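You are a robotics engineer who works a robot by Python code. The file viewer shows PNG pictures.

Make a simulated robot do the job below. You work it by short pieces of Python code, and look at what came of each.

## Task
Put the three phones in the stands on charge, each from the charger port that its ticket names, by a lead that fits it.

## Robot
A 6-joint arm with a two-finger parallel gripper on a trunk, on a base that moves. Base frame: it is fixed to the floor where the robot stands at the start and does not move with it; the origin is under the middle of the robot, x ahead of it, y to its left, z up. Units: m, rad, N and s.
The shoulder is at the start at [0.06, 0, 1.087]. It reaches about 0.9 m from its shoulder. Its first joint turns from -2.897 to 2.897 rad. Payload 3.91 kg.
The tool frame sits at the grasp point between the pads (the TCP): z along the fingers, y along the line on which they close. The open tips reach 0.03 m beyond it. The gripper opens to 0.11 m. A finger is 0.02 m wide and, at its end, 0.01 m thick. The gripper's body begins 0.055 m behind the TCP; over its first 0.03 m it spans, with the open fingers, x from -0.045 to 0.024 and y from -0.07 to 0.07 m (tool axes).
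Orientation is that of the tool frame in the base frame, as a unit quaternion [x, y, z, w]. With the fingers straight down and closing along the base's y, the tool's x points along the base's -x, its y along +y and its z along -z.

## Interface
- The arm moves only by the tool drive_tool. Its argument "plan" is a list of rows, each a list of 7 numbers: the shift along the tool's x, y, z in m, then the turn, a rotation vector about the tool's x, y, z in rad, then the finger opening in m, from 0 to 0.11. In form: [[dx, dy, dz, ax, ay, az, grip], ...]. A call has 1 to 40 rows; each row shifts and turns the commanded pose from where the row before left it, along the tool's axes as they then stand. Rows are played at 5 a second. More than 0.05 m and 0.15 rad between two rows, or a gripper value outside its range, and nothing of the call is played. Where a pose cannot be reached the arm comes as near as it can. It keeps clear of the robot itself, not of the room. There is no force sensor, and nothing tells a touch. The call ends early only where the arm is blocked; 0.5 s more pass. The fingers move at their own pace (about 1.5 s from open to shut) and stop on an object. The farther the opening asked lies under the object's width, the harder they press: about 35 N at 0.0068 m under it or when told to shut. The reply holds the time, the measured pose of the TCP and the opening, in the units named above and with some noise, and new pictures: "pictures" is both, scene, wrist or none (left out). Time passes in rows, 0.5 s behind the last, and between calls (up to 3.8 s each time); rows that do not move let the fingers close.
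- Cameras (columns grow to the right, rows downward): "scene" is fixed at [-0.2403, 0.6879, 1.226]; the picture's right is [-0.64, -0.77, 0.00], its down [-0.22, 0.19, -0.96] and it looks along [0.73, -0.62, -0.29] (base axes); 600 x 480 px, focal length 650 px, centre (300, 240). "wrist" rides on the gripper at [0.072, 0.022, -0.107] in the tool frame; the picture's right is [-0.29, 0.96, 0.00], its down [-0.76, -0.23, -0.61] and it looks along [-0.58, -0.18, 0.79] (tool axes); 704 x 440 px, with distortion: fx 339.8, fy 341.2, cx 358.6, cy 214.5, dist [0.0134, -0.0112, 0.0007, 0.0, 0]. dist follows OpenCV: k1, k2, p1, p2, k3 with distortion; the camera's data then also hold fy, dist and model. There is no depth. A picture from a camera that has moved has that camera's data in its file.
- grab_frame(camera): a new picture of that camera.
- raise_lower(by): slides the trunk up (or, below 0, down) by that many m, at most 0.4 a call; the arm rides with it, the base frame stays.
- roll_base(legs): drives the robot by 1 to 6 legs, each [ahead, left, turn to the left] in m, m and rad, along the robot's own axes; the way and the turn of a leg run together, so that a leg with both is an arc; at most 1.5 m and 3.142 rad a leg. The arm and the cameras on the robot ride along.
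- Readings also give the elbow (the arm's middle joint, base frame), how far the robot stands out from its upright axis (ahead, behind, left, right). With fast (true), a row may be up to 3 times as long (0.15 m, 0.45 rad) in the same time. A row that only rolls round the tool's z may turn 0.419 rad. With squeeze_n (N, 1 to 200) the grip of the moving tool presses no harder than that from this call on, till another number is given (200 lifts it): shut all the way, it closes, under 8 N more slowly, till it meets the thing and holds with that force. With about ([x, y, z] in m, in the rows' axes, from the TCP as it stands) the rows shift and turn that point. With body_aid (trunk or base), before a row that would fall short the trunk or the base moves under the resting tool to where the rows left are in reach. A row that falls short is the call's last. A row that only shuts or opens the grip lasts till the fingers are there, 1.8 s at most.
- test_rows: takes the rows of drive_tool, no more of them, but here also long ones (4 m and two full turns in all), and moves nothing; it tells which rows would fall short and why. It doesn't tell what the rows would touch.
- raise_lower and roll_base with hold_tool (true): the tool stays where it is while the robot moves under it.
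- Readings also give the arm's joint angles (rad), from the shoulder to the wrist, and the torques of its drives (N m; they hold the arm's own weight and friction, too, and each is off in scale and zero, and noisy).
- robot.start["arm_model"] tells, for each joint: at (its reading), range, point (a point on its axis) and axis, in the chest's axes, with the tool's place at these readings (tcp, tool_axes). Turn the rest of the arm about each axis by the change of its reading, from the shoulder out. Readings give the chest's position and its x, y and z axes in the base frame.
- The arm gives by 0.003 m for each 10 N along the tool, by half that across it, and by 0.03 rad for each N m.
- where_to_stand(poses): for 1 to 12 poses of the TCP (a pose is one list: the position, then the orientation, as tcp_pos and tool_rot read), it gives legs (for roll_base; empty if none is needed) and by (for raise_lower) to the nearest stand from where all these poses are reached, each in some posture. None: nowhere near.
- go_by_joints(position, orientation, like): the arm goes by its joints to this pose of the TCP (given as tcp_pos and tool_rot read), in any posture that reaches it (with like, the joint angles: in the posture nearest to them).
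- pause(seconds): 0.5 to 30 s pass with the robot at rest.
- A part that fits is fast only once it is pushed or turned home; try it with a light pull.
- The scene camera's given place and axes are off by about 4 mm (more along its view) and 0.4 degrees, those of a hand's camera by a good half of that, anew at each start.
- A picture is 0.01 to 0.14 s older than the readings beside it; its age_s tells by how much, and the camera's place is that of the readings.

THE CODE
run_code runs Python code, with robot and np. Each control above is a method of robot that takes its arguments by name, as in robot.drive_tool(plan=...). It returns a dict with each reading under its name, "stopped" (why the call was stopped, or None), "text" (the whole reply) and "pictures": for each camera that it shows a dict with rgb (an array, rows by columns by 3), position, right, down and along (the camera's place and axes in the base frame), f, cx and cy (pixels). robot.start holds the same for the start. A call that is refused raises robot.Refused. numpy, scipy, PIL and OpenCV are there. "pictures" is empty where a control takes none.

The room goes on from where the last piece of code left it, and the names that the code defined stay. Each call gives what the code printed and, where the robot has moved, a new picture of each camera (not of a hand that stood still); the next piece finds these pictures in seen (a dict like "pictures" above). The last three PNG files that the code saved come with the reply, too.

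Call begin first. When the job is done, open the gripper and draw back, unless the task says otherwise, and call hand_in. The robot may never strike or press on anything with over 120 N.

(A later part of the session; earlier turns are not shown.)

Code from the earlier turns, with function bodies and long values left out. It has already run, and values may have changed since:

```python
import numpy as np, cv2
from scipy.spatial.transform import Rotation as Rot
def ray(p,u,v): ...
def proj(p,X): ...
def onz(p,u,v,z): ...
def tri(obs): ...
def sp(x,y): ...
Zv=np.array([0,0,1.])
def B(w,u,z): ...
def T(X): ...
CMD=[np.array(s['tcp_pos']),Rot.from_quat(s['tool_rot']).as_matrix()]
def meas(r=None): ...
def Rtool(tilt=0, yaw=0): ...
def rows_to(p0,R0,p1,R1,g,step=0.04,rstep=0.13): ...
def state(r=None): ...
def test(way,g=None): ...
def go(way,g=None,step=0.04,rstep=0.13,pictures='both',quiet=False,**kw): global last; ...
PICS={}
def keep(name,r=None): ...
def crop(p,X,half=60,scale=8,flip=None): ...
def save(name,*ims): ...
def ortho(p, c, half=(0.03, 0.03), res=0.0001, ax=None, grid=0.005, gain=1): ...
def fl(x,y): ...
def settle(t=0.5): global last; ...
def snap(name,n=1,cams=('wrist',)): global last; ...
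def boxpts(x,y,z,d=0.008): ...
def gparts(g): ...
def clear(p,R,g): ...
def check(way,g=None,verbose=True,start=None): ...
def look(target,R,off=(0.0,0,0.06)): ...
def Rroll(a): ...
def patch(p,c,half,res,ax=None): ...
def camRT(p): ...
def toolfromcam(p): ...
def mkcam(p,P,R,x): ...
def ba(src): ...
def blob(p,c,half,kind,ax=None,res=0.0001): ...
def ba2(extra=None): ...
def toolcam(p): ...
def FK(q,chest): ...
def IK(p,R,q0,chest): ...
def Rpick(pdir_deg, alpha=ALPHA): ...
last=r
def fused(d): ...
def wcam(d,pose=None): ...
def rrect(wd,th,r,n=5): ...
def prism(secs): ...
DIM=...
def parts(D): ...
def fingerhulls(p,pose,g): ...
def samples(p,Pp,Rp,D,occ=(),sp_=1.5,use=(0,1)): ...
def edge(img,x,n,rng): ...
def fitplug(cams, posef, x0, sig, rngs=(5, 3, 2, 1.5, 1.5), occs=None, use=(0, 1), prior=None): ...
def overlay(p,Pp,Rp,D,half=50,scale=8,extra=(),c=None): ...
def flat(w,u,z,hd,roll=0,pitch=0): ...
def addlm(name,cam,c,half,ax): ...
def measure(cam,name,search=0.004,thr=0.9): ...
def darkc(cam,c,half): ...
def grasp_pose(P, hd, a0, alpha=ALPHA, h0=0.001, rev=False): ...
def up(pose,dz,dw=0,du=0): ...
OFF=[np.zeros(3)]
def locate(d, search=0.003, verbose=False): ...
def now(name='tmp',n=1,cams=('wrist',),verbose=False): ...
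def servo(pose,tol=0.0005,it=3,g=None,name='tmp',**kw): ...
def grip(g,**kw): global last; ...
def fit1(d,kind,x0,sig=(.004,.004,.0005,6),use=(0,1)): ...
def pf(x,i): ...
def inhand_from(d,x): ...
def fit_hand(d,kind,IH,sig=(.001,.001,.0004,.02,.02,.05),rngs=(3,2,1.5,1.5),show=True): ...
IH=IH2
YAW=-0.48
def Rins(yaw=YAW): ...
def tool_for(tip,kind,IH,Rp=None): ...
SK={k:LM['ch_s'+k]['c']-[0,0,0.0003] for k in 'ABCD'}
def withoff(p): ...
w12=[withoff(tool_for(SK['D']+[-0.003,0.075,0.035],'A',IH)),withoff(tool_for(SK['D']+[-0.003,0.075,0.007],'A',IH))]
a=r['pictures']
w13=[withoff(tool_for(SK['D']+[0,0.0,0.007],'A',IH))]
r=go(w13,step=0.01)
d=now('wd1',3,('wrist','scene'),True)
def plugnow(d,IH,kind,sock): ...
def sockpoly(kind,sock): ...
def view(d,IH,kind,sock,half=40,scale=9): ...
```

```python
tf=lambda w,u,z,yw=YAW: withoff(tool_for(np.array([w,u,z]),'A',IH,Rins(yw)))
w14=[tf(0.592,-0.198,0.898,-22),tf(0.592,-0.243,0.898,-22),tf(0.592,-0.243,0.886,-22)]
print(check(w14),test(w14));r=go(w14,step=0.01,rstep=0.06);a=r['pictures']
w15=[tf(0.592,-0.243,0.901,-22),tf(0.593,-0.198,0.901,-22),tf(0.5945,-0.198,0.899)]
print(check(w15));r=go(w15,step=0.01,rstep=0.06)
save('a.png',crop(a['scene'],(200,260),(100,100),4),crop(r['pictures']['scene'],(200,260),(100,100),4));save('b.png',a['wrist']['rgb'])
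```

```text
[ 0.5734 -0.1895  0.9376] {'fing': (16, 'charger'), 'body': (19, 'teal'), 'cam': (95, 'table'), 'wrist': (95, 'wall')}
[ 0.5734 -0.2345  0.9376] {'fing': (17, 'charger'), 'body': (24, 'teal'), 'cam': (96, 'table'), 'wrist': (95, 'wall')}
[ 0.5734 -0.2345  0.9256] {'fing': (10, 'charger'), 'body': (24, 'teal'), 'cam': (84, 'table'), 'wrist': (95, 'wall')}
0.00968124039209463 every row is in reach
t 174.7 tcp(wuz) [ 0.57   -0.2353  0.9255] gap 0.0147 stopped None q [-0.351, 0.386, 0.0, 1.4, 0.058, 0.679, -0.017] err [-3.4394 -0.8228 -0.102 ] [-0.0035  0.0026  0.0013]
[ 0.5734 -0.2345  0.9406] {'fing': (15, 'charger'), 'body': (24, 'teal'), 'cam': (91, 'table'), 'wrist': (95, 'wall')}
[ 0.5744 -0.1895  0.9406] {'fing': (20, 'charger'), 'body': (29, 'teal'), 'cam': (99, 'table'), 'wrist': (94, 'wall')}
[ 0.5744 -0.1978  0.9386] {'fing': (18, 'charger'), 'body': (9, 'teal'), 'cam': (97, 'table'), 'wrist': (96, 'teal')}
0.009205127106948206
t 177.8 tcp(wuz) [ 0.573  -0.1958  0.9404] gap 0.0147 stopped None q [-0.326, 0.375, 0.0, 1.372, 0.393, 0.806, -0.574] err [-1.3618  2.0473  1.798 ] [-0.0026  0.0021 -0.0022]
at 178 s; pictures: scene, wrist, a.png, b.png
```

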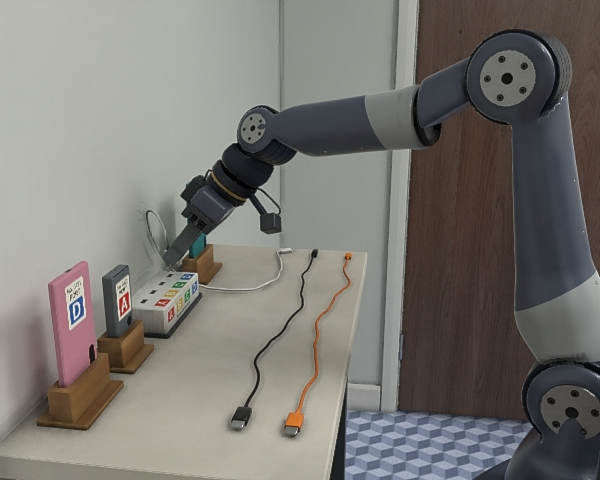

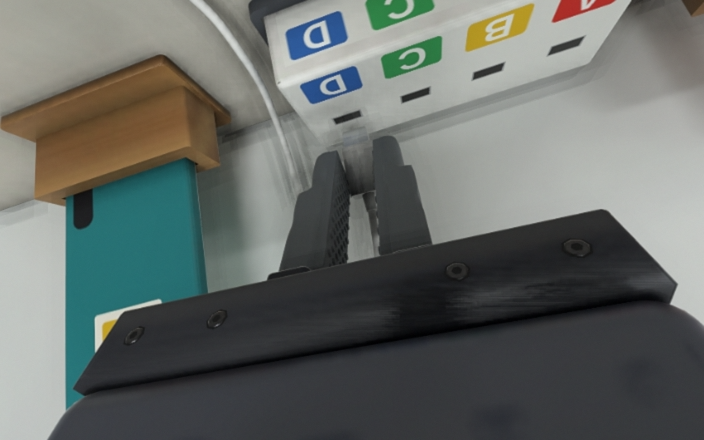

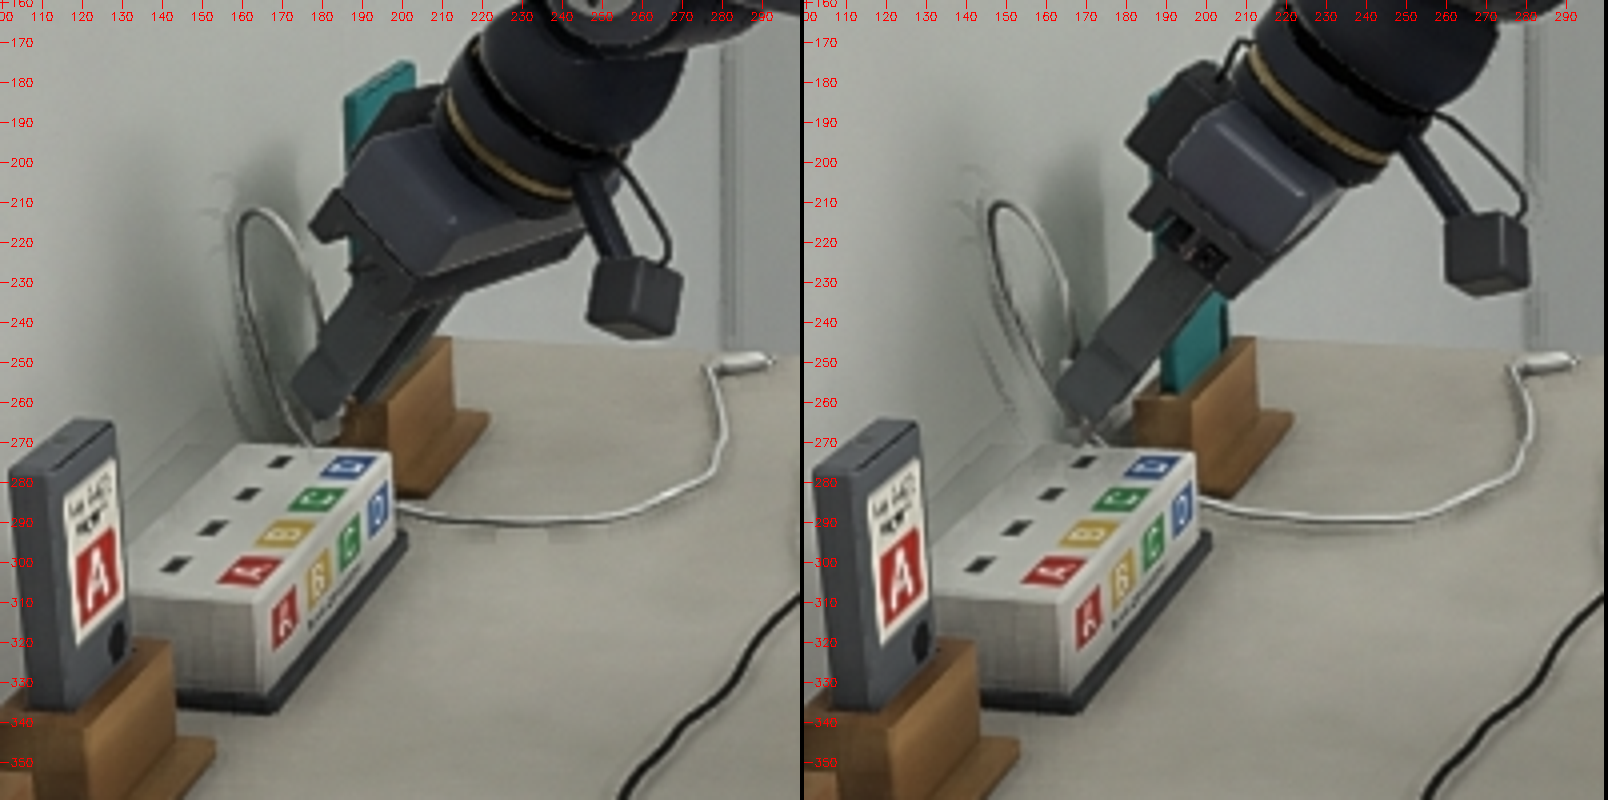

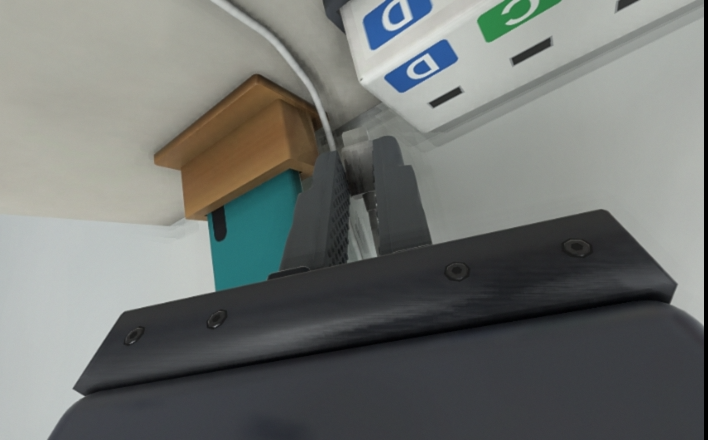

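```python
d=now('wd2',3,('wrist','scene'),True)
def enh(p,c,half=32,scale=10):
    q=dict(p);u,v=np.round(c).astype(int);a=p['rgb'][max(0,v-half):v+half,u-half:u+half].astype(float)
    lo,hi=np.percentile(a,1),np.percentile(a,99.5);q['rgb']=np.clip((p['rgb']-lo)/(hi-lo)*255,0,255).astype(np.uint8);return q
def handim(d,IH,kind,half=32,scale=10,ov=True):
    cam=toolcam(d['wrist']);c=np.array([357,150]);cam=enh(cam,c,half)
    return overlay(cam,IH[0],IH[1],DIM[kind],half=half,scale=scale,c=c) if ov else crop(cam,c,half,scale)
save('a.png',handim(PICS['wa4'],IH,'A',ov=False),handim(d,IH,'A',ov=False),handim(d,IH,'A'))
save('b.png',view(d,IH,'A',SK['D']),crop(d['scene'],(172,262),30,12))
```

```text
locate 7 rms 0.026 corr mm [ 0.2504 -1.0346 -0.2409]
  tip-socket mm [0.9542 1.1679 7.9343] tilt deg(w,u,z) [ 0.021  0.036 -0.008] lm 7 cmd-true [ 1.669  -0.8005 -1.7864] tq [-0.29, -14.39, 1.71, -8.52, 0.28, -0.46, 0.08]
at 178 s; pictures: scene, wrist, a.png, b.png
```

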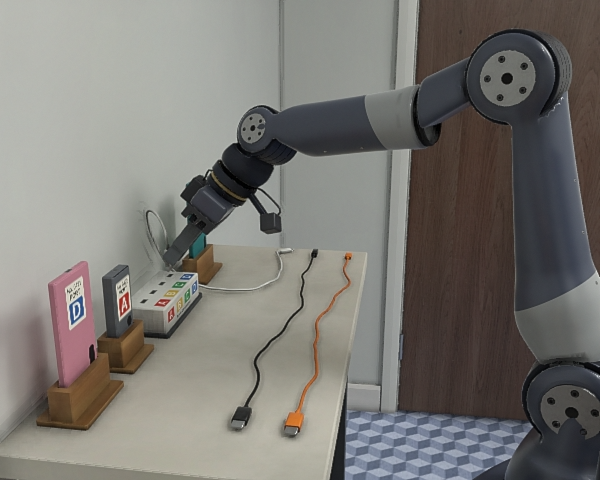

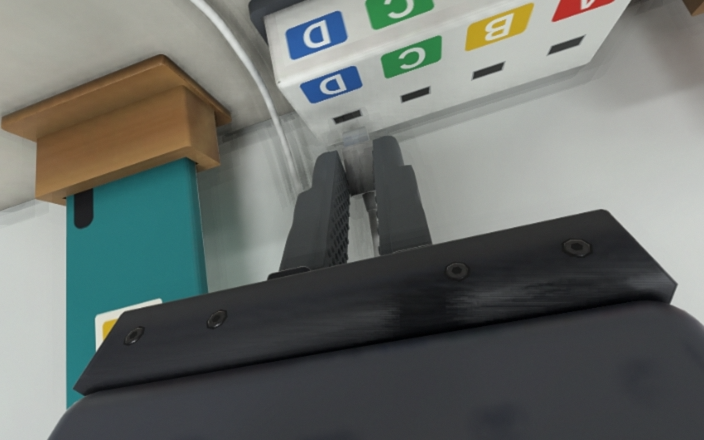

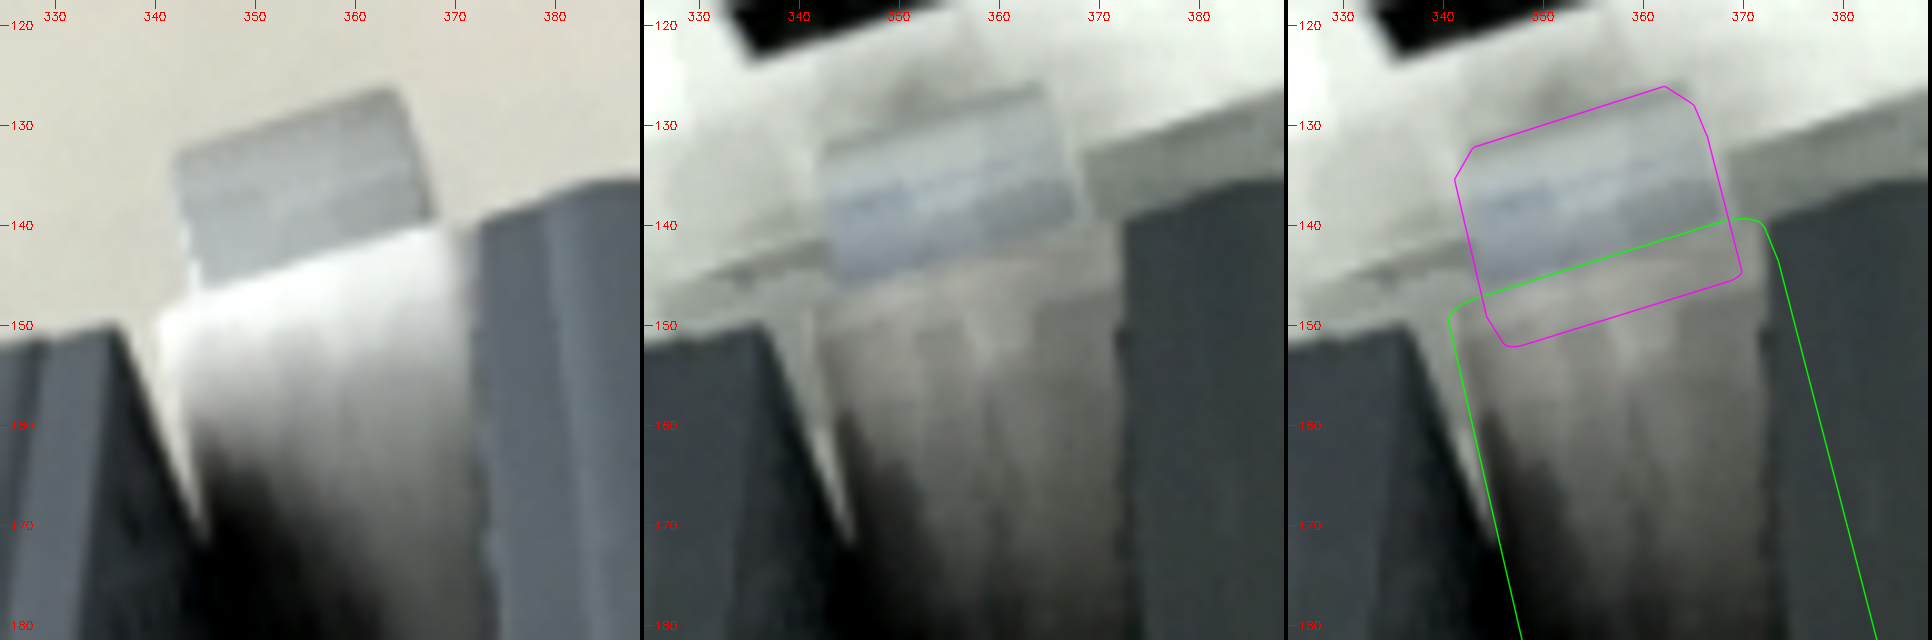

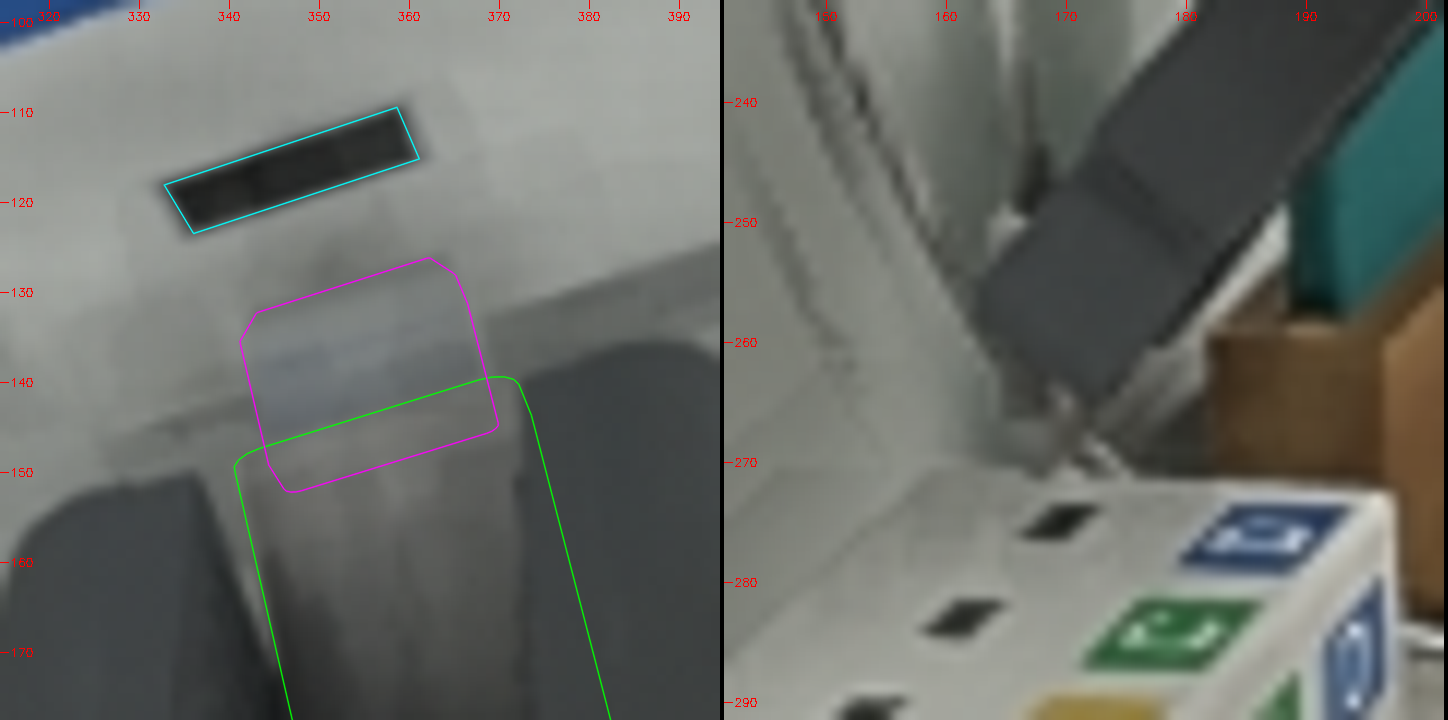

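```python
def shift(dw,du,dz,step=0.003,**kw):
    return go((CMD[0]+B(dw,du,dz),CMD[1]),step=step,pictures=None,quiet=True,**kw)
def align(IH,kind,sock,dz,tol=0.0003,it=6,name='tmp',gain=0.9,bias=(0,0)):
    for i in range(it):
        d=now(name);e,_,_=plugnow(d,IH,kind,sock);e=e-[bias[0],bias[1],dz]
        if max(abs(e[0]),abs(e[1]))<tol and abs(e[2])<0.0007: break
        if i<it-1: shift(*(-e*gain))
    return d
d=align(IH,'A',SK['D'],0.004,tol=0.0005,it=3)
d=align(IH,'A',SK['D'],0.0015)
d=now('wd3',3,('wrist','scene'),True)
save('b.png',view(d,IH,'A',SK['D']),crop(d['scene'],(172,262),30,12))
```

```text
tip-socket mm [0.9677 1.1435 7.9821] tilt deg(w,u,z) [ 0.031   0.009  -0.0039] lm 7 cmd-true [ 1.6751 -0.7674 -1.8234] tq [-0.48, -14.2, 1.66, -8.47, 0.32, -0.42, 0.04]
  tip-socket mm [-0.4526 -0.6964  4.5993] tilt deg(w,u,z) [ 0.047   0.0703 -0.0142] lm 8 cmd-true [ 2.1799  0.051  -2.0488] tq [-0.53, -14.1, 1.65, -8.38, 0.37, -0.43, 0.04]
  tip-socket mm [-0.1752 -0.0089  4.7262] tilt deg(w,u,z) [ 0.0393  0.0626 -0.02  ] lm 8 cmd-true [ 2.3155 -0.0177 -2.7119] tq [-0.42, -13.88, 1.84, -8.52, 0.32, -0.42, 0.03]
  tip-socket mm [-0.1715  0.0126  4.6917] tilt deg(w,u,z) [ 0.0407  0.0666 -0.0188] lm 8 cmd-true [ 2.3089 -0.0377 -2.6791] tq [-0.52, -13.74, 1.78, -8.44, 0.3, -0.42, 0.05]
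  tip-socket mm [0.6787 0.181  1.9989] tilt deg(w,u,z) [ 0.0272  0.0805 -0.0321] lm 7 cmd-true [ 1.6029 -0.2324 -2.8643] tq [-0.48, -14.29, 1.62, -8.46, 0.34, -0.45, 0.05]
  tip-socket mm [-0.4307  0.0409  1.3149] tilt deg(w,u,z) [ 0.0383  0.0774 -0.0216] lm 7 cmd-true [ 2.1037 -0.2431 -2.6281] tq [-0.4, -13.84, 1.83, -8.45, 0.35, -0.41, 0.03]
  tip-socket mm [-0.4169  0.0683  1.2793] tilt deg(w,u,z) [ 0.0407  0.0774 -0.0198] lm 7 cmd-true [ 2.4775 -0.3048 -2.4259] tq [-0.32, -14.14, 1.65, -8.38, 0.3, -0.43, 0.04]
  tip-socket mm [-0.4204  0.0517  1.2852] tilt deg(w,u,z) [ 0.0398  0.0769 -0.0201] lm 7 cmd-true [ 2.8565 -0.3505 -2.233 ] tq [-0.58, -14.06, 1.83, -8.62, 0.34, -0.42, 0.04]
  tip-socket mm [0.4766 0.2555 0.572 ] tilt deg(w,u,z) [ 0.0459  0.1048 -0.0234] lm 7 cmd-true [ 2.3177 -0.5977 -1.3375] tq [-0.41, -14.05, 1.75, -8.4, 0.33, -0.41, 0.02]
  locate 7 rms 0.028 corr mm [ 0.3265 -0.2971  0.4046]
  tip-socket mm [0.4526 0.249  0.5787] tilt deg(w,u,z) [ 0.0474  0.1048 -0.0241] lm 7 cmd-true [ 2.3416 -0.5904 -1.3442] tq [-0.5, -13.88, 1.82, -8.45, 0.35, -0.43, 0.04]
at 187 s; pictures: scene, wrist, b.png
```

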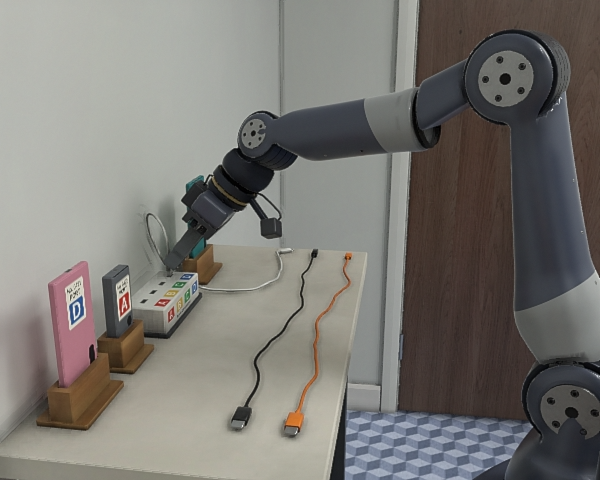

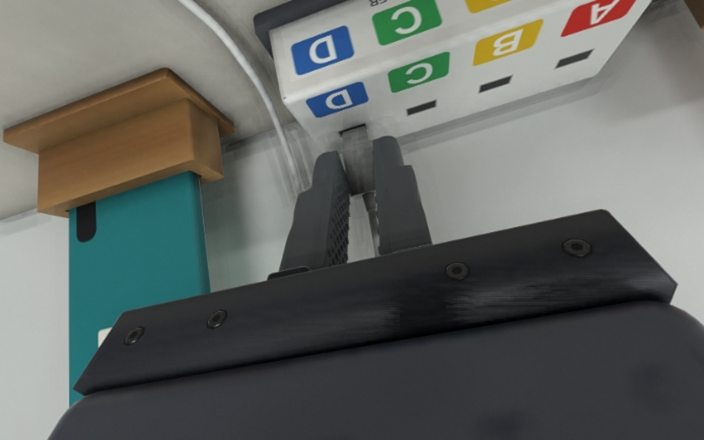

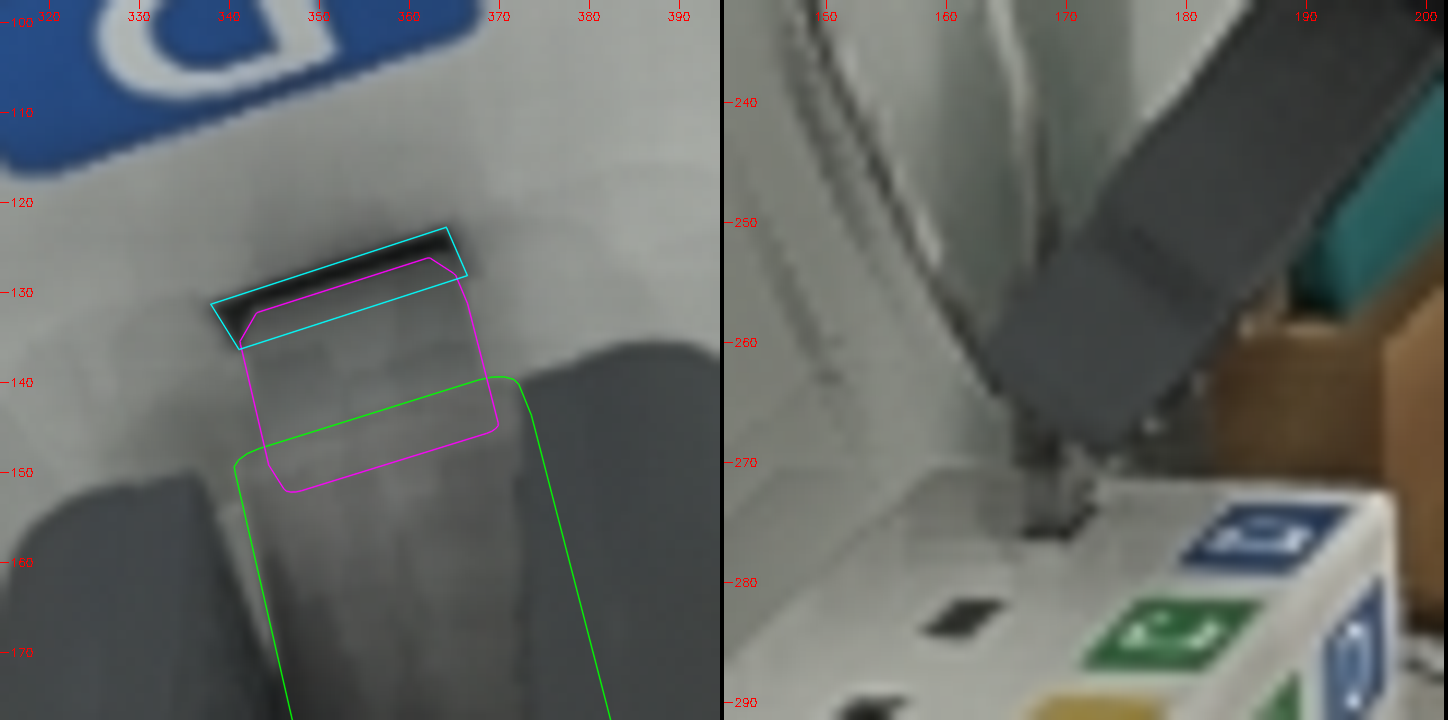

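```python
for i,dd in enumerate([(-0.0004,-0.0001,-0.002),(0,0,-0.002),(0,0,-0.002)]):
    shift(*dd,step=0.001);d=now('wd4');e,_,_=plugnow(d,IH,'A',SK['D'])
d=now('wd4',2,('wrist','scene'))
save('b.png',view(d,IH,'A',SK['D']),crop(d['scene'],(172,262),30,12))
```

```text
tip-socket mm [ 0.718   0.1086 -0.6404] tilt deg(w,u,z) [-0.0678 -0.0758 -0.0046] lm 7 cmd-true [ 1.8074 -0.6259 -2.0537] tq [-0.76, -13.54, 1.62, -7.67, 0.36, -0.02, 0.01]
  tip-socket mm [ 0.6127  0.1053 -1.7822] tilt deg(w,u,z) [-0.0364 -0.3032  0.0881] lm 7 cmd-true [ 2.0773 -0.5628 -2.8211] tq [-0.17, -12.2, 1.79, -6.23, -0.06, 0.47, 0.03]
  tip-socket mm [ 0.5639 -0.2386 -2.5457] tilt deg(w,u,z) [ 0.0522 -0.4549  0.1778] lm 7 cmd-true [ 2.2355 -0.1188 -3.9964] tq [0.75, -11.31, 1.85, -5.6, -0.37, 0.47, 0.03]
  tip-socket mm [ 0.5556 -0.2428 -2.5441] tilt deg(w,u,z) [ 0.0598 -0.4547  0.176 ] lm 7 cmd-true [ 2.2436 -0.1097 -3.9981] tq [0.68, -11.32, 1.81, -5.58, -0.4, 0.42, 0.04]
at 191 s; pictures: scene, wrist, b.png
```

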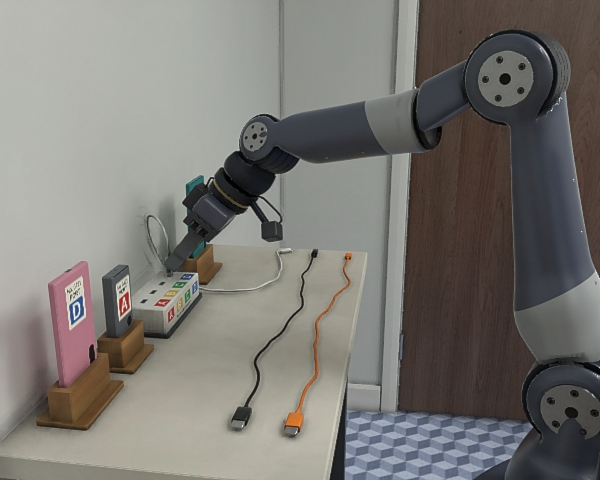

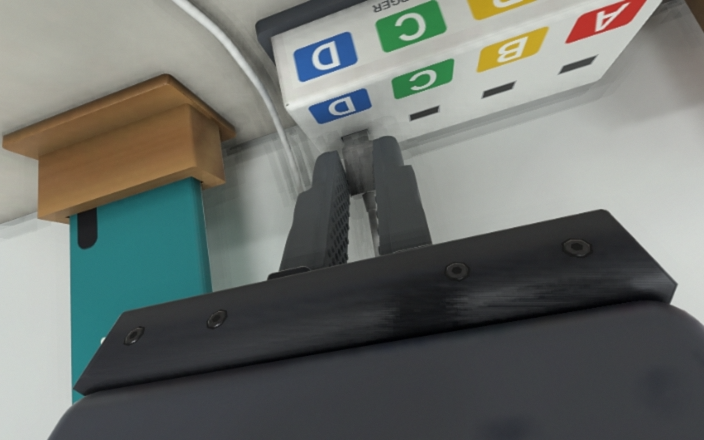

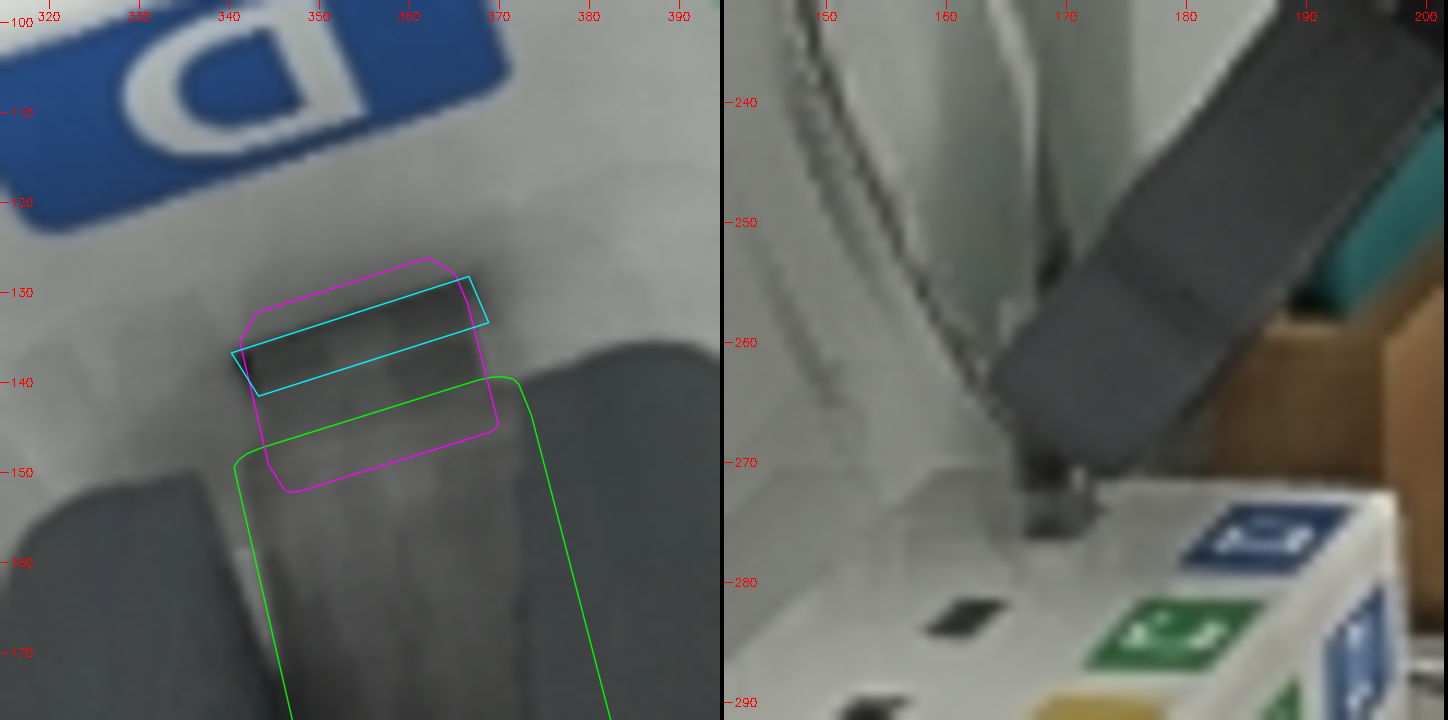

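```python
def jac(q,pt):
    ch=np.array(last['chest position']);J=[]
    P0,R0,_=FK(q,ch);loc=R0.T@(pt-P0)
    for i in(0,1,3,4,5,6):
        q2=np.array(q,float);q2[i]+=1e-5;P,R,_=FK(q2,ch);J.append((P+R@loc-pt)/1e-5)
    return np.array(J)
def force(d,tq0,IH):
    P,R=d['true'];J=jac(d['q'],P+R@IH[0]);dt=(np.array(d['tq'])-tq0)[[0,1,3,4,5,6]]
    wt=1/np.array([.4,.5,.35,.25,.25,.1])
    return T(np.linalg.lstsq(J*wt[:,None],-dt*wt,rcond=None)[0])
TQ0=np.array([-0.45,-14.0,1.75,-8.45,0.33,-0.42,0.04])
print('force on plug (w,u,z)',force(d,TQ0,IH))
for i,dd in enumerate([(0,0,-0.002),(0,0,-0.002),(0,0,-0.002)]):
    shift(*dd,step=0.001);d=now('wd5');e,_,_=plugnow(d,IH,'A',SK['D']);F=force(d,TQ0,IH);print('   F',F)
    if F[2]>20: break
d=now('wd5',2,('wrist','scene'))
save('b.png',view(d,IH,'A',SK['D']),crop(d['scene'],(172,262),30,12))
```

```text
force on plug (w,u,z) [2.739  1.2941 4.9416]
  tip-socket mm [ 0.5778 -0.3283 -3.2881] tilt deg(w,u,z) [-0.0831 -0.4733  0.1061] lm 7 cmd-true [ 2.2352 -0.1557 -5.247 ] tq [-0.47, -10.55, 1.76, -5.15, -0.19, 0.6, 0.05]
   F [ 1.3979 -0.3528  6.2479]
  tip-socket mm [ 0.5187 -0.3679 -3.9683] tilt deg(w,u,z) [-0.0883 -0.5615  0.0841] lm 8 cmd-true [ 2.3581 -0.1286 -6.5312] tq [-0.43, -9.34, 1.67, -4.22, -0.26, 0.77, 0.02]
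   F [ 1.0755 -0.2439  8.3791]
  tip-socket mm [ 0.5779 -0.3363 -4.4442] tilt deg(w,u,z) [-0.2618 -0.8198  0.0021] lm 8 cmd-true [ 2.4854 -0.3185 -7.9506] tq [-1.29, -8.25, 1.63, -3.48, -0.2, 1.16, 0.04]
   F [ 0.4784 -1.594  10.1784]
  tip-socket mm [ 0.5761 -0.3391 -4.4464] tilt deg(w,u,z) [-0.2687 -0.8172 -0.0002] lm 8 cmd-true [ 2.4852 -0.3215 -7.9494] tq [-1.33, -8.24, 1.77, -3.55, -0.15, 1.16, 0.04]
at 195 s; pictures: scene, wrist, b.png
```

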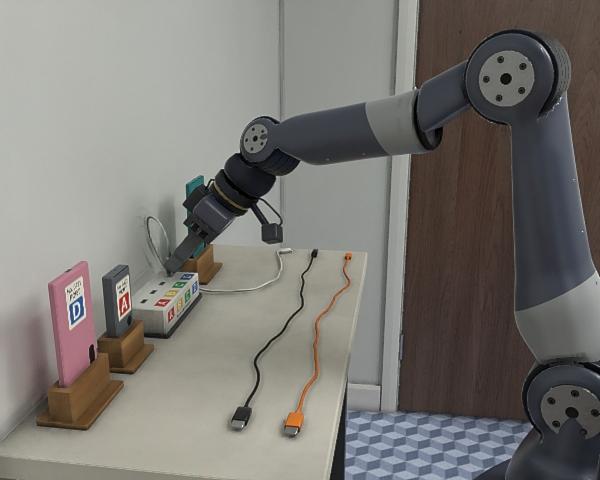

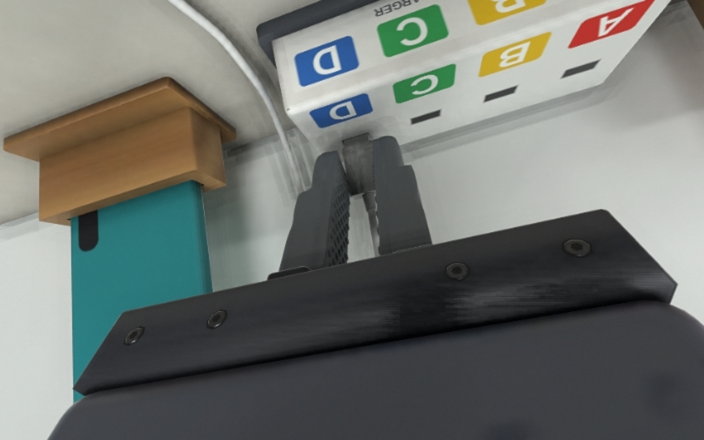

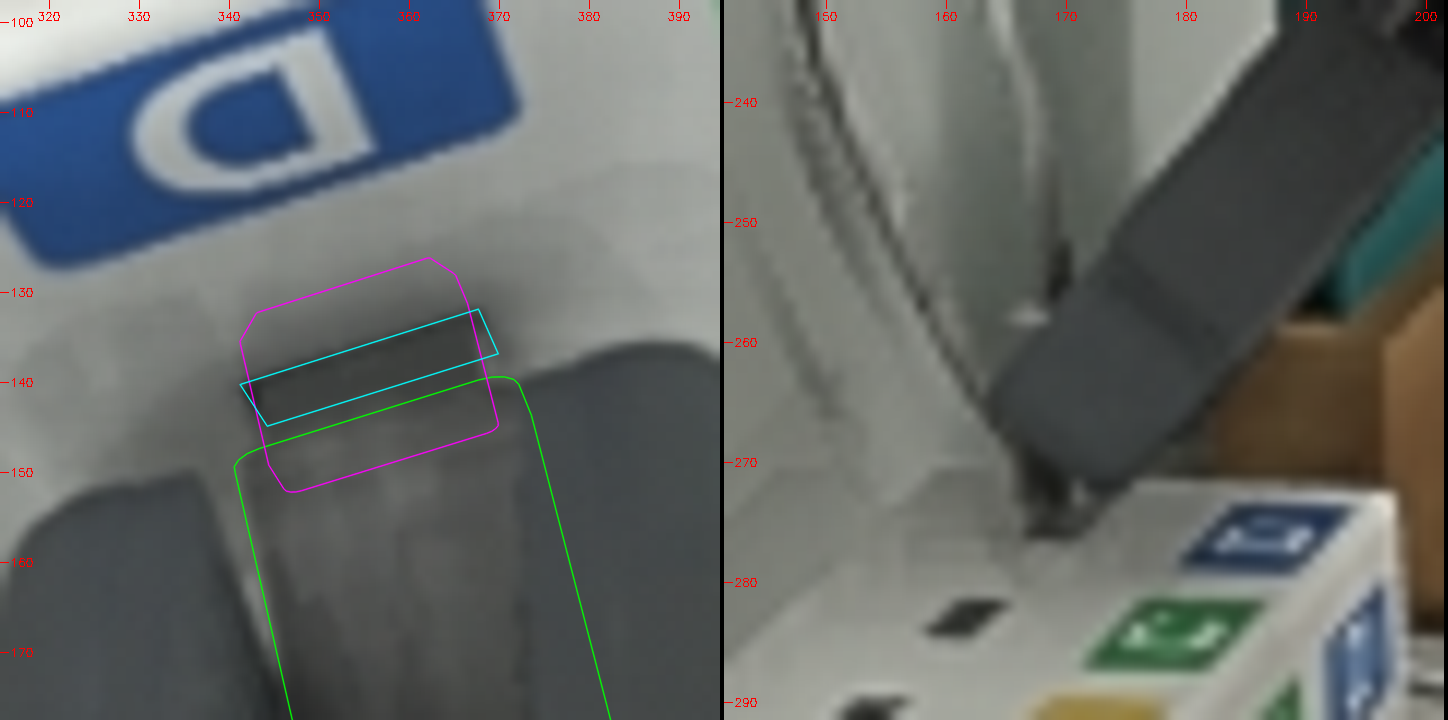

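```python
for i in range(6):
    shift(0,0,-0.002,step=0.001);d=now('wd6');e,_,_=plugnow(d,IH,'A',SK['D']);F=force(d,TQ0,IH);print('   F',F)
    if F[2]>22 or e[2]<-0.0086: break
d=now('wd6',2,('wrist','scene'))
save('b.png',view(d,IH,'A',SK['D']),crop(d['scene'],(172,262),30,12))
```

```text
tip-socket mm [ 0.5205 -0.2764 -7.286 ] tilt deg(w,u,z) [-0.2901 -0.7638 -0.0447] lm 9 cmd-true [ 2.5024 -0.4176 -7.1315] tq [-1.35, -8.34, 1.72, -3.59, -0.11, 1.13, 0.05]
   F [ 0.3047 -1.7174  9.9963]
  tip-socket mm [ 0.6541 -0.2348 -8.9895] tilt deg(w,u,z) [-0.1346 -0.7794  0.0784] lm 8 cmd-true [ 2.3799 -0.2973 -7.4218] tq [-0.43, -7.86, 1.71, -3.11, -0.37, 1.02, 0.04]
   F [ 0.7912 -0.2082 10.9486]
  tip-socket mm [ 0.6502 -0.2379 -8.9893] tilt deg(w,u,z) [-0.1291 -0.7783  0.0785] lm 8 cmd-true [ 2.383  -0.2902 -7.4224] tq [-0.25, -7.75, 1.73, -3.4, -0.4, 0.98, 0.07]
at 198 s; pictures: scene, wrist, b.png
```

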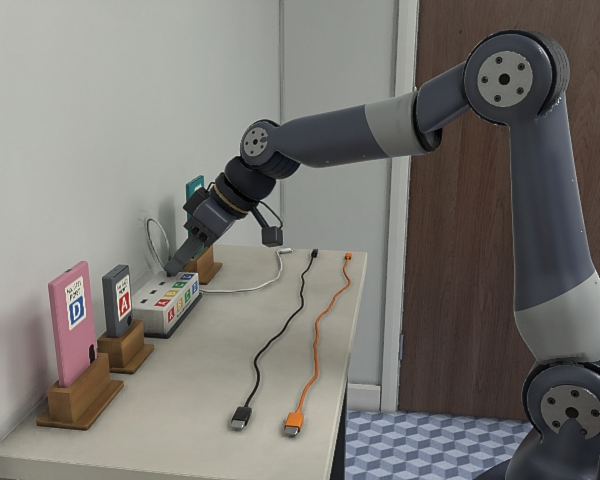

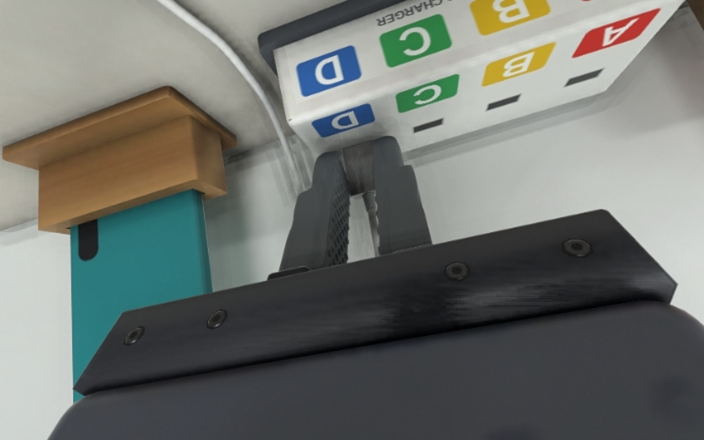

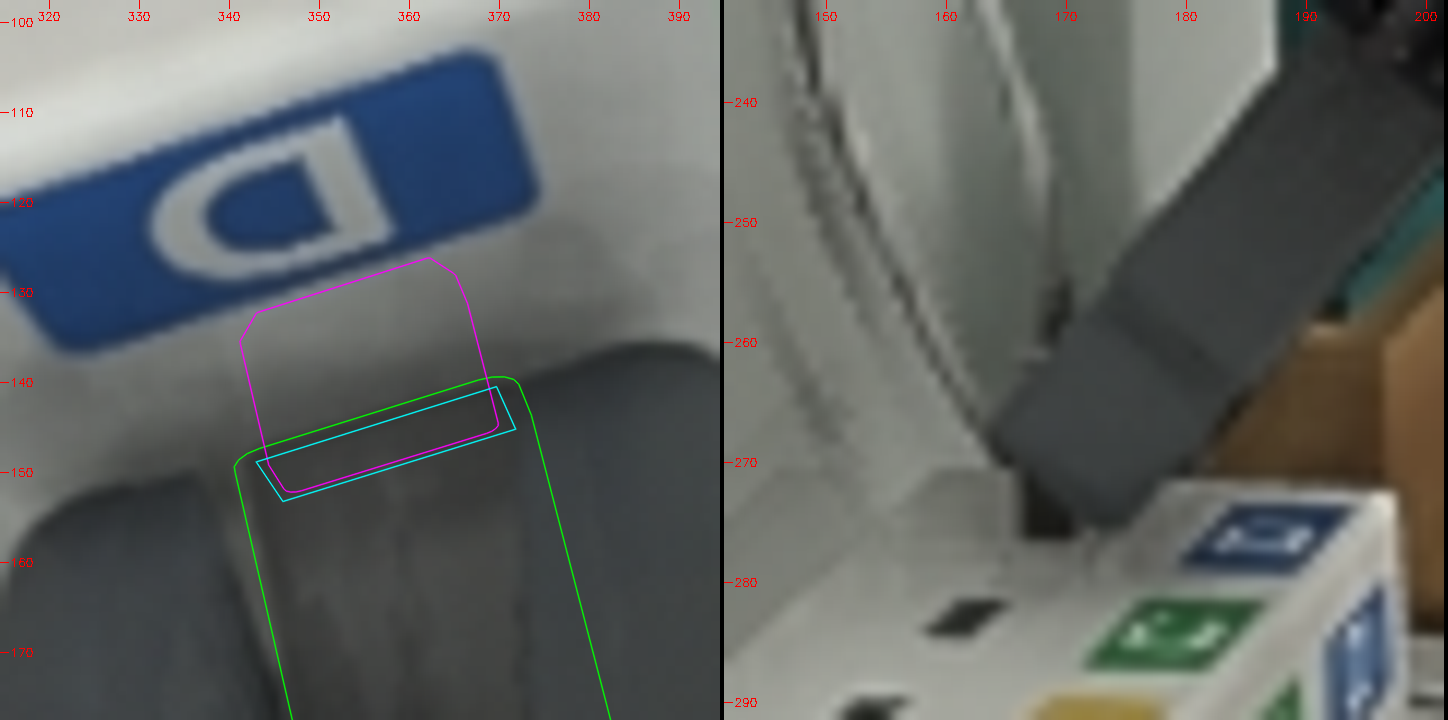

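```python
for dz in(-0.002,-0.0015,0.005,0.004,0.0025):
    shift(0,0,dz,step=0.0015);d=now('wd7');e,_,_=plugnow(d,IH,'A',SK['D']);F=force(d,TQ0,IH);print('   F',F)
```

```text
tip-socket mm [ 0.6702 -0.25   -9.0735] tilt deg(w,u,z) [-0.3068 -1.0485 -0.0266] lm 8 cmd-true [ 2.5576 -0.4486 -9.2278] tq [-1.29, -5.93, 1.7, -1.47, -0.38, 1.69, 0.08]
   F [ 0.599  -1.7295 14.2807]
  tip-socket mm [ 0.7046 -0.248  -9.1185] tilt deg(w,u,z) [-0.2251 -1.1799  0.0864] lm 8 cmd-true [  2.6174  -0.3459 -10.629 ] tq [-0.16, -4.82, 1.64, -0.83, -0.74, 1.6, 0.04]
   F [ 0.572   0.2634 16.158 ]
  tip-socket mm [ 0.621  -0.2574 -9.117 ] tilt deg(w,u,z) [-0.1961 -0.4845  0.1159] lm 8 cmd-true [ 2.2001 -0.3045 -5.9137] tq [-0.3, -10.21, 1.69, -5.04, -0.04, 0.49, 0.08]
   F [ 0.7223 -0.067   6.7872]
  tip-socket mm [ 0.5867 -0.2528 -9.1045] tilt deg(w,u,z) [-0.2936 -0.0442  0.0335] lm 8 cmd-true [ 1.9157 -0.4133 -2.1022] tq [-1.49, -14.04, 1.74, -7.69, 0.57, 0.21, 0.09]
   F [ 1.613  -2.409   0.1179]
  tip-socket mm [ 0.3156 -0.2573 -8.6322] tilt deg(w,u,z) [ 0.2782  0.2655 -0.0835] lm 8 cmd-true [ 1.962  -0.0397 -0.1956] tq [0.04, -16.49, 1.69, -10.15, 0.52, -0.79, 0.05]
   F [ 1.2489  0.4243 -4.3274]
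at 204 s; pictures: scene, wrist
```

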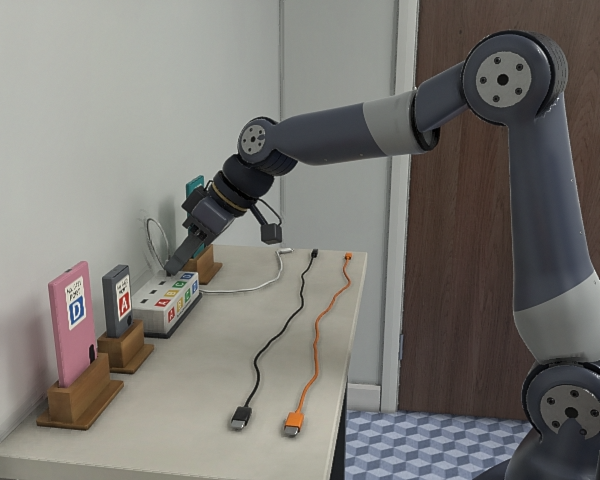

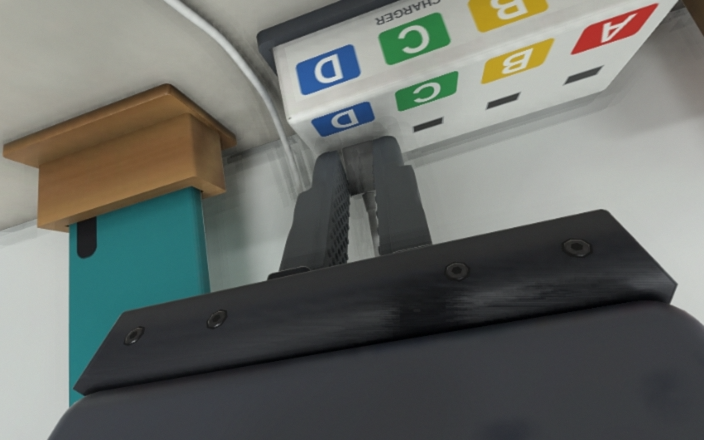

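```python
for dz in(-0.005,-0.004,0.0065):
    shift(0,0,dz,step=0.0015);d=now('wd7');e,_,_=plugnow(d,IH,'A',SK['D']);F=force(d,TQ0,IH);print('   F',F)
grip(0.026)
c0=(CMD[0].copy(),CMD[1].copy())
go([(c0[0]-c0[1][:,2]*0.012+B(-0.008,0,0),c0[1]),(c0[0]-c0[1][:,2]*0.025+B(-0.03,0,0),c0[1])],step=0.008,pictures=None)
d=now('wd8',3,('wrist','scene'),True)
def seated(kind,sock,depth=None):
    Rp=Rins();return B(*sock)+Zv*(0 if depth is None else depth),Rp
save('a.png',overlay(d['cam'],*seated('A',SK['D']),DIM['A'],half=45,scale=8),crop(d['cam'],proj(d['cam'],B(*SK['D'])+Zv*0.006),45,8))
```

```text
tip-socket mm [ 0.687  -0.2321 -9.0039] tilt deg(w,u,z) [-0.04   -0.3292 -0.0077] lm 8 cmd-true [ 2.022  -0.2662 -4.589 ] tq [-0.18, -11.6, 1.64, -6.7, 0.04, 0.05, 0.04]
   F [-0.1018  0.4584  4.0894]
  tip-socket mm [ 0.7386 -0.2377 -9.0151] tilt deg(w,u,z) [-0.0328 -0.7478 -0.0252] lm 8 cmd-true [ 2.2728 -0.2623 -8.4089] tq [-0.13, -8.49, 1.73, -4.18, -0.33, 0.57, 0.06]
   F [-0.4744  0.6937  9.623 ]
  tip-socket mm [ 0.6166 -0.2537 -9.0167] tilt deg(w,u,z) [-0.2026  0.0228 -0.1529] lm 8 cmd-true [ 1.8373 -0.4203 -2.2165] tq [-1.88, -14.16, 1.7, -7.82, 0.61, 0.12, 0.08]
   F [ 1.0732 -2.8473 -0.023 ]
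t 209.5 tcp(wuz) [ 0.5711 -0.1977  0.9251] gap 0.0259 stopped None q [-0.326, 0.386, 0.0, 1.408, 0.41, 0.764, -0.593] err [-3.115   0.9723  3.8843] [-0.0014  0.0016  0.0068]
t 211.4 tcp(wuz) [ 0.5262 -0.199   0.9431] gap 0.0259 stopped None q [-0.276, 0.262, 0.0, 1.504, 0.435, 0.808, -0.644] err [-2.3297  0.595   2.448 ] [-0.0014  0.0016  0.0068]
  locate 11 rms 0.053 corr mm [ 0.3472 -0.1481 -0.5266]
at 212 s; pictures: scene, wrist, a.png
```

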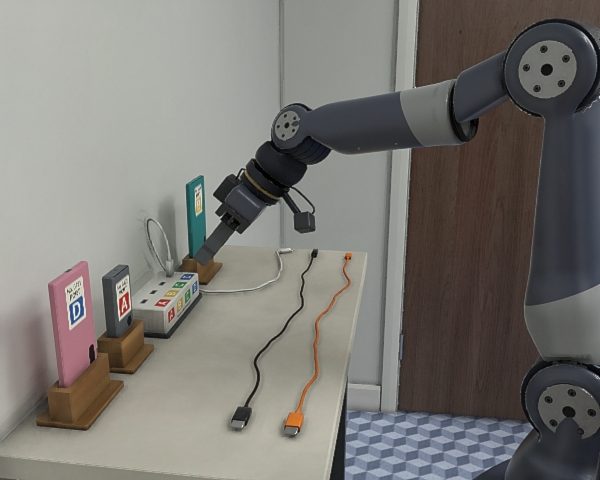

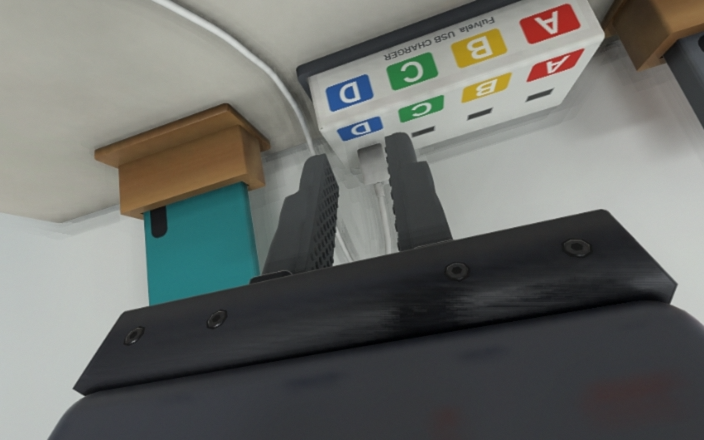

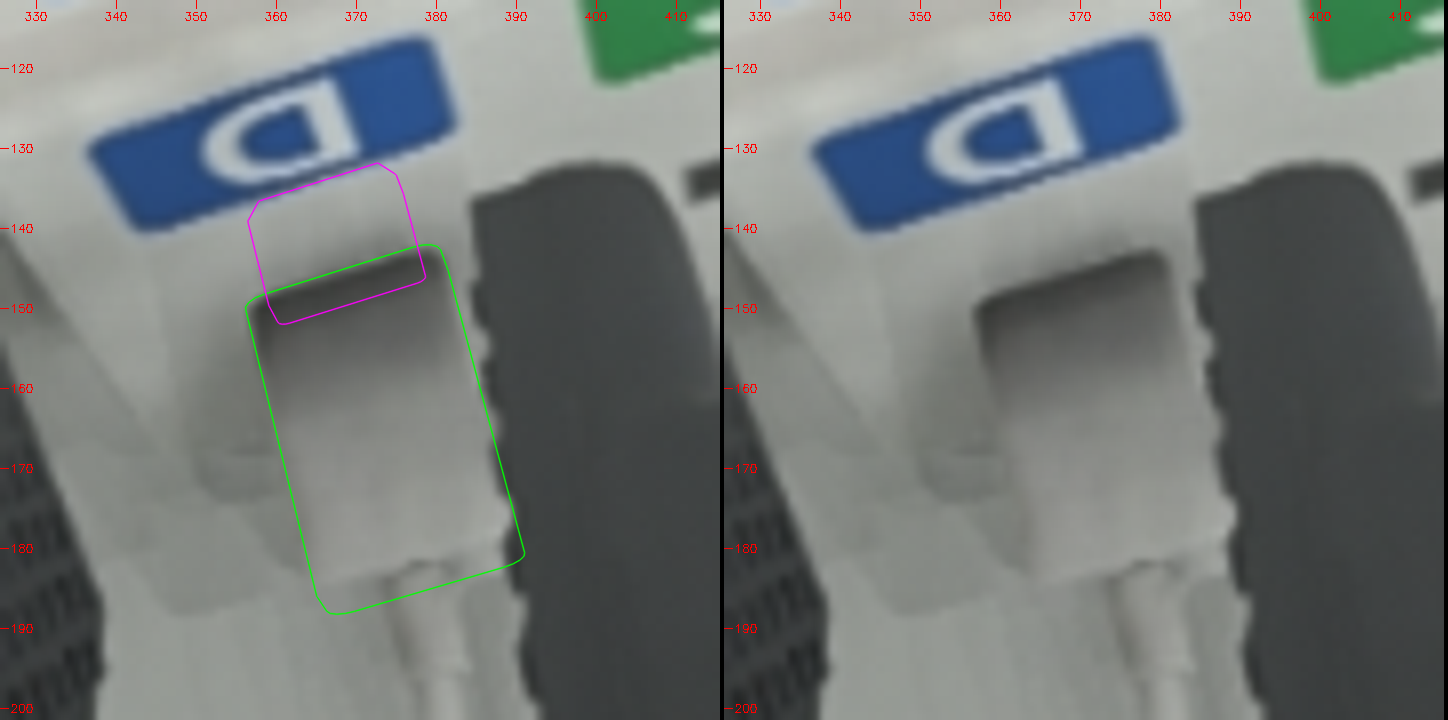

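```python
grip(0.030)
gA=grasp_pose((0.4151,0.1123),89.3,-0.019,40,h0=0.0005)
w=[(B(0.47,-0.15,0.98),Rtool(30)),(B(0.43,0.0,0.97),Rtool(0,-60)),up(gA,0.05),up(gA,0.012)]
print(check(w+[gA]),test(w+[gA]))
go(w[:-1],pictures=None);OFF[0]=B(0.002,-0.0005,-0.002)
d=servo(w[-1],it=2,name='ba1',step=0.02)
x,im=fit1(d,'A',[0.4151,0.1123,0.8547,89.3]);save('a.png',im)
```

```text
t 212.4 tcp(wuz) [ 0.5258 -0.1993  0.9434] gap 0.0298 stopped None q [-0.276, 0.262, 0.0, 1.504, 0.435, 0.81, -0.642] err [-2.6597  0.2194  2.748 ] [-0.0014  0.0016  0.0068]
[ 0.47 -0.15  0.98] {'fing': (39, 'charger'), 'body': (64, 'teal'), 'cam': (111, 'table'), 'wrist': (145, 'teal')}
[ 0.43 -0.    0.97] {'fing': (90, 'table'), 'body': (88, 'gray'), 'cam': (156, 'pink'), 'wrist': (131, 'wall')}
[0.4147 0.0767 0.9281] {'fing': (51, 'table'), 'body': (75, 'gray'), 'cam': (128, 'pink'), 'wrist': (120, 'gray')}
[0.4147 0.0767 0.8901] {'fing': (13, 'table'), 'body': (41, 'table'), 'cam': (123, 'pink'), 'wrist': (98, 'table')}
[0.4147 0.0767 0.8781] {'fing': (1, 'table'), 'body': (29, 'table'), 'cam': (123, 'pink'), 'wrist': (86, 'table')}
0.0011999999999999789 every row is in reach
t 216.9 tcp(wuz) [0.4111 0.0784 0.9306] gap 0.0298 stopped None q [-0.611, 0.239, 0.0, 1.658, 0.88, 1.436, 1.258] err [-3.5831  1.6318  2.4559] [0.0014 0.0015 0.0016]
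  servo err mm [ 0.3443 -1.9324 -1.8149] rot [-0.0021  0.0001 -0.0017] lm 0
  servo err mm [0.1184 0.5341 0.2348] rot [-0.0017 -0.0004 -0.0007] lm 0
plug [ 0.415   0.1137  0.853  89.4143] sd [0.0001 0.0002 0.0003 0.1862] rms 0.23 100
at 219 s; pictures: scene, wrist, a.png
```

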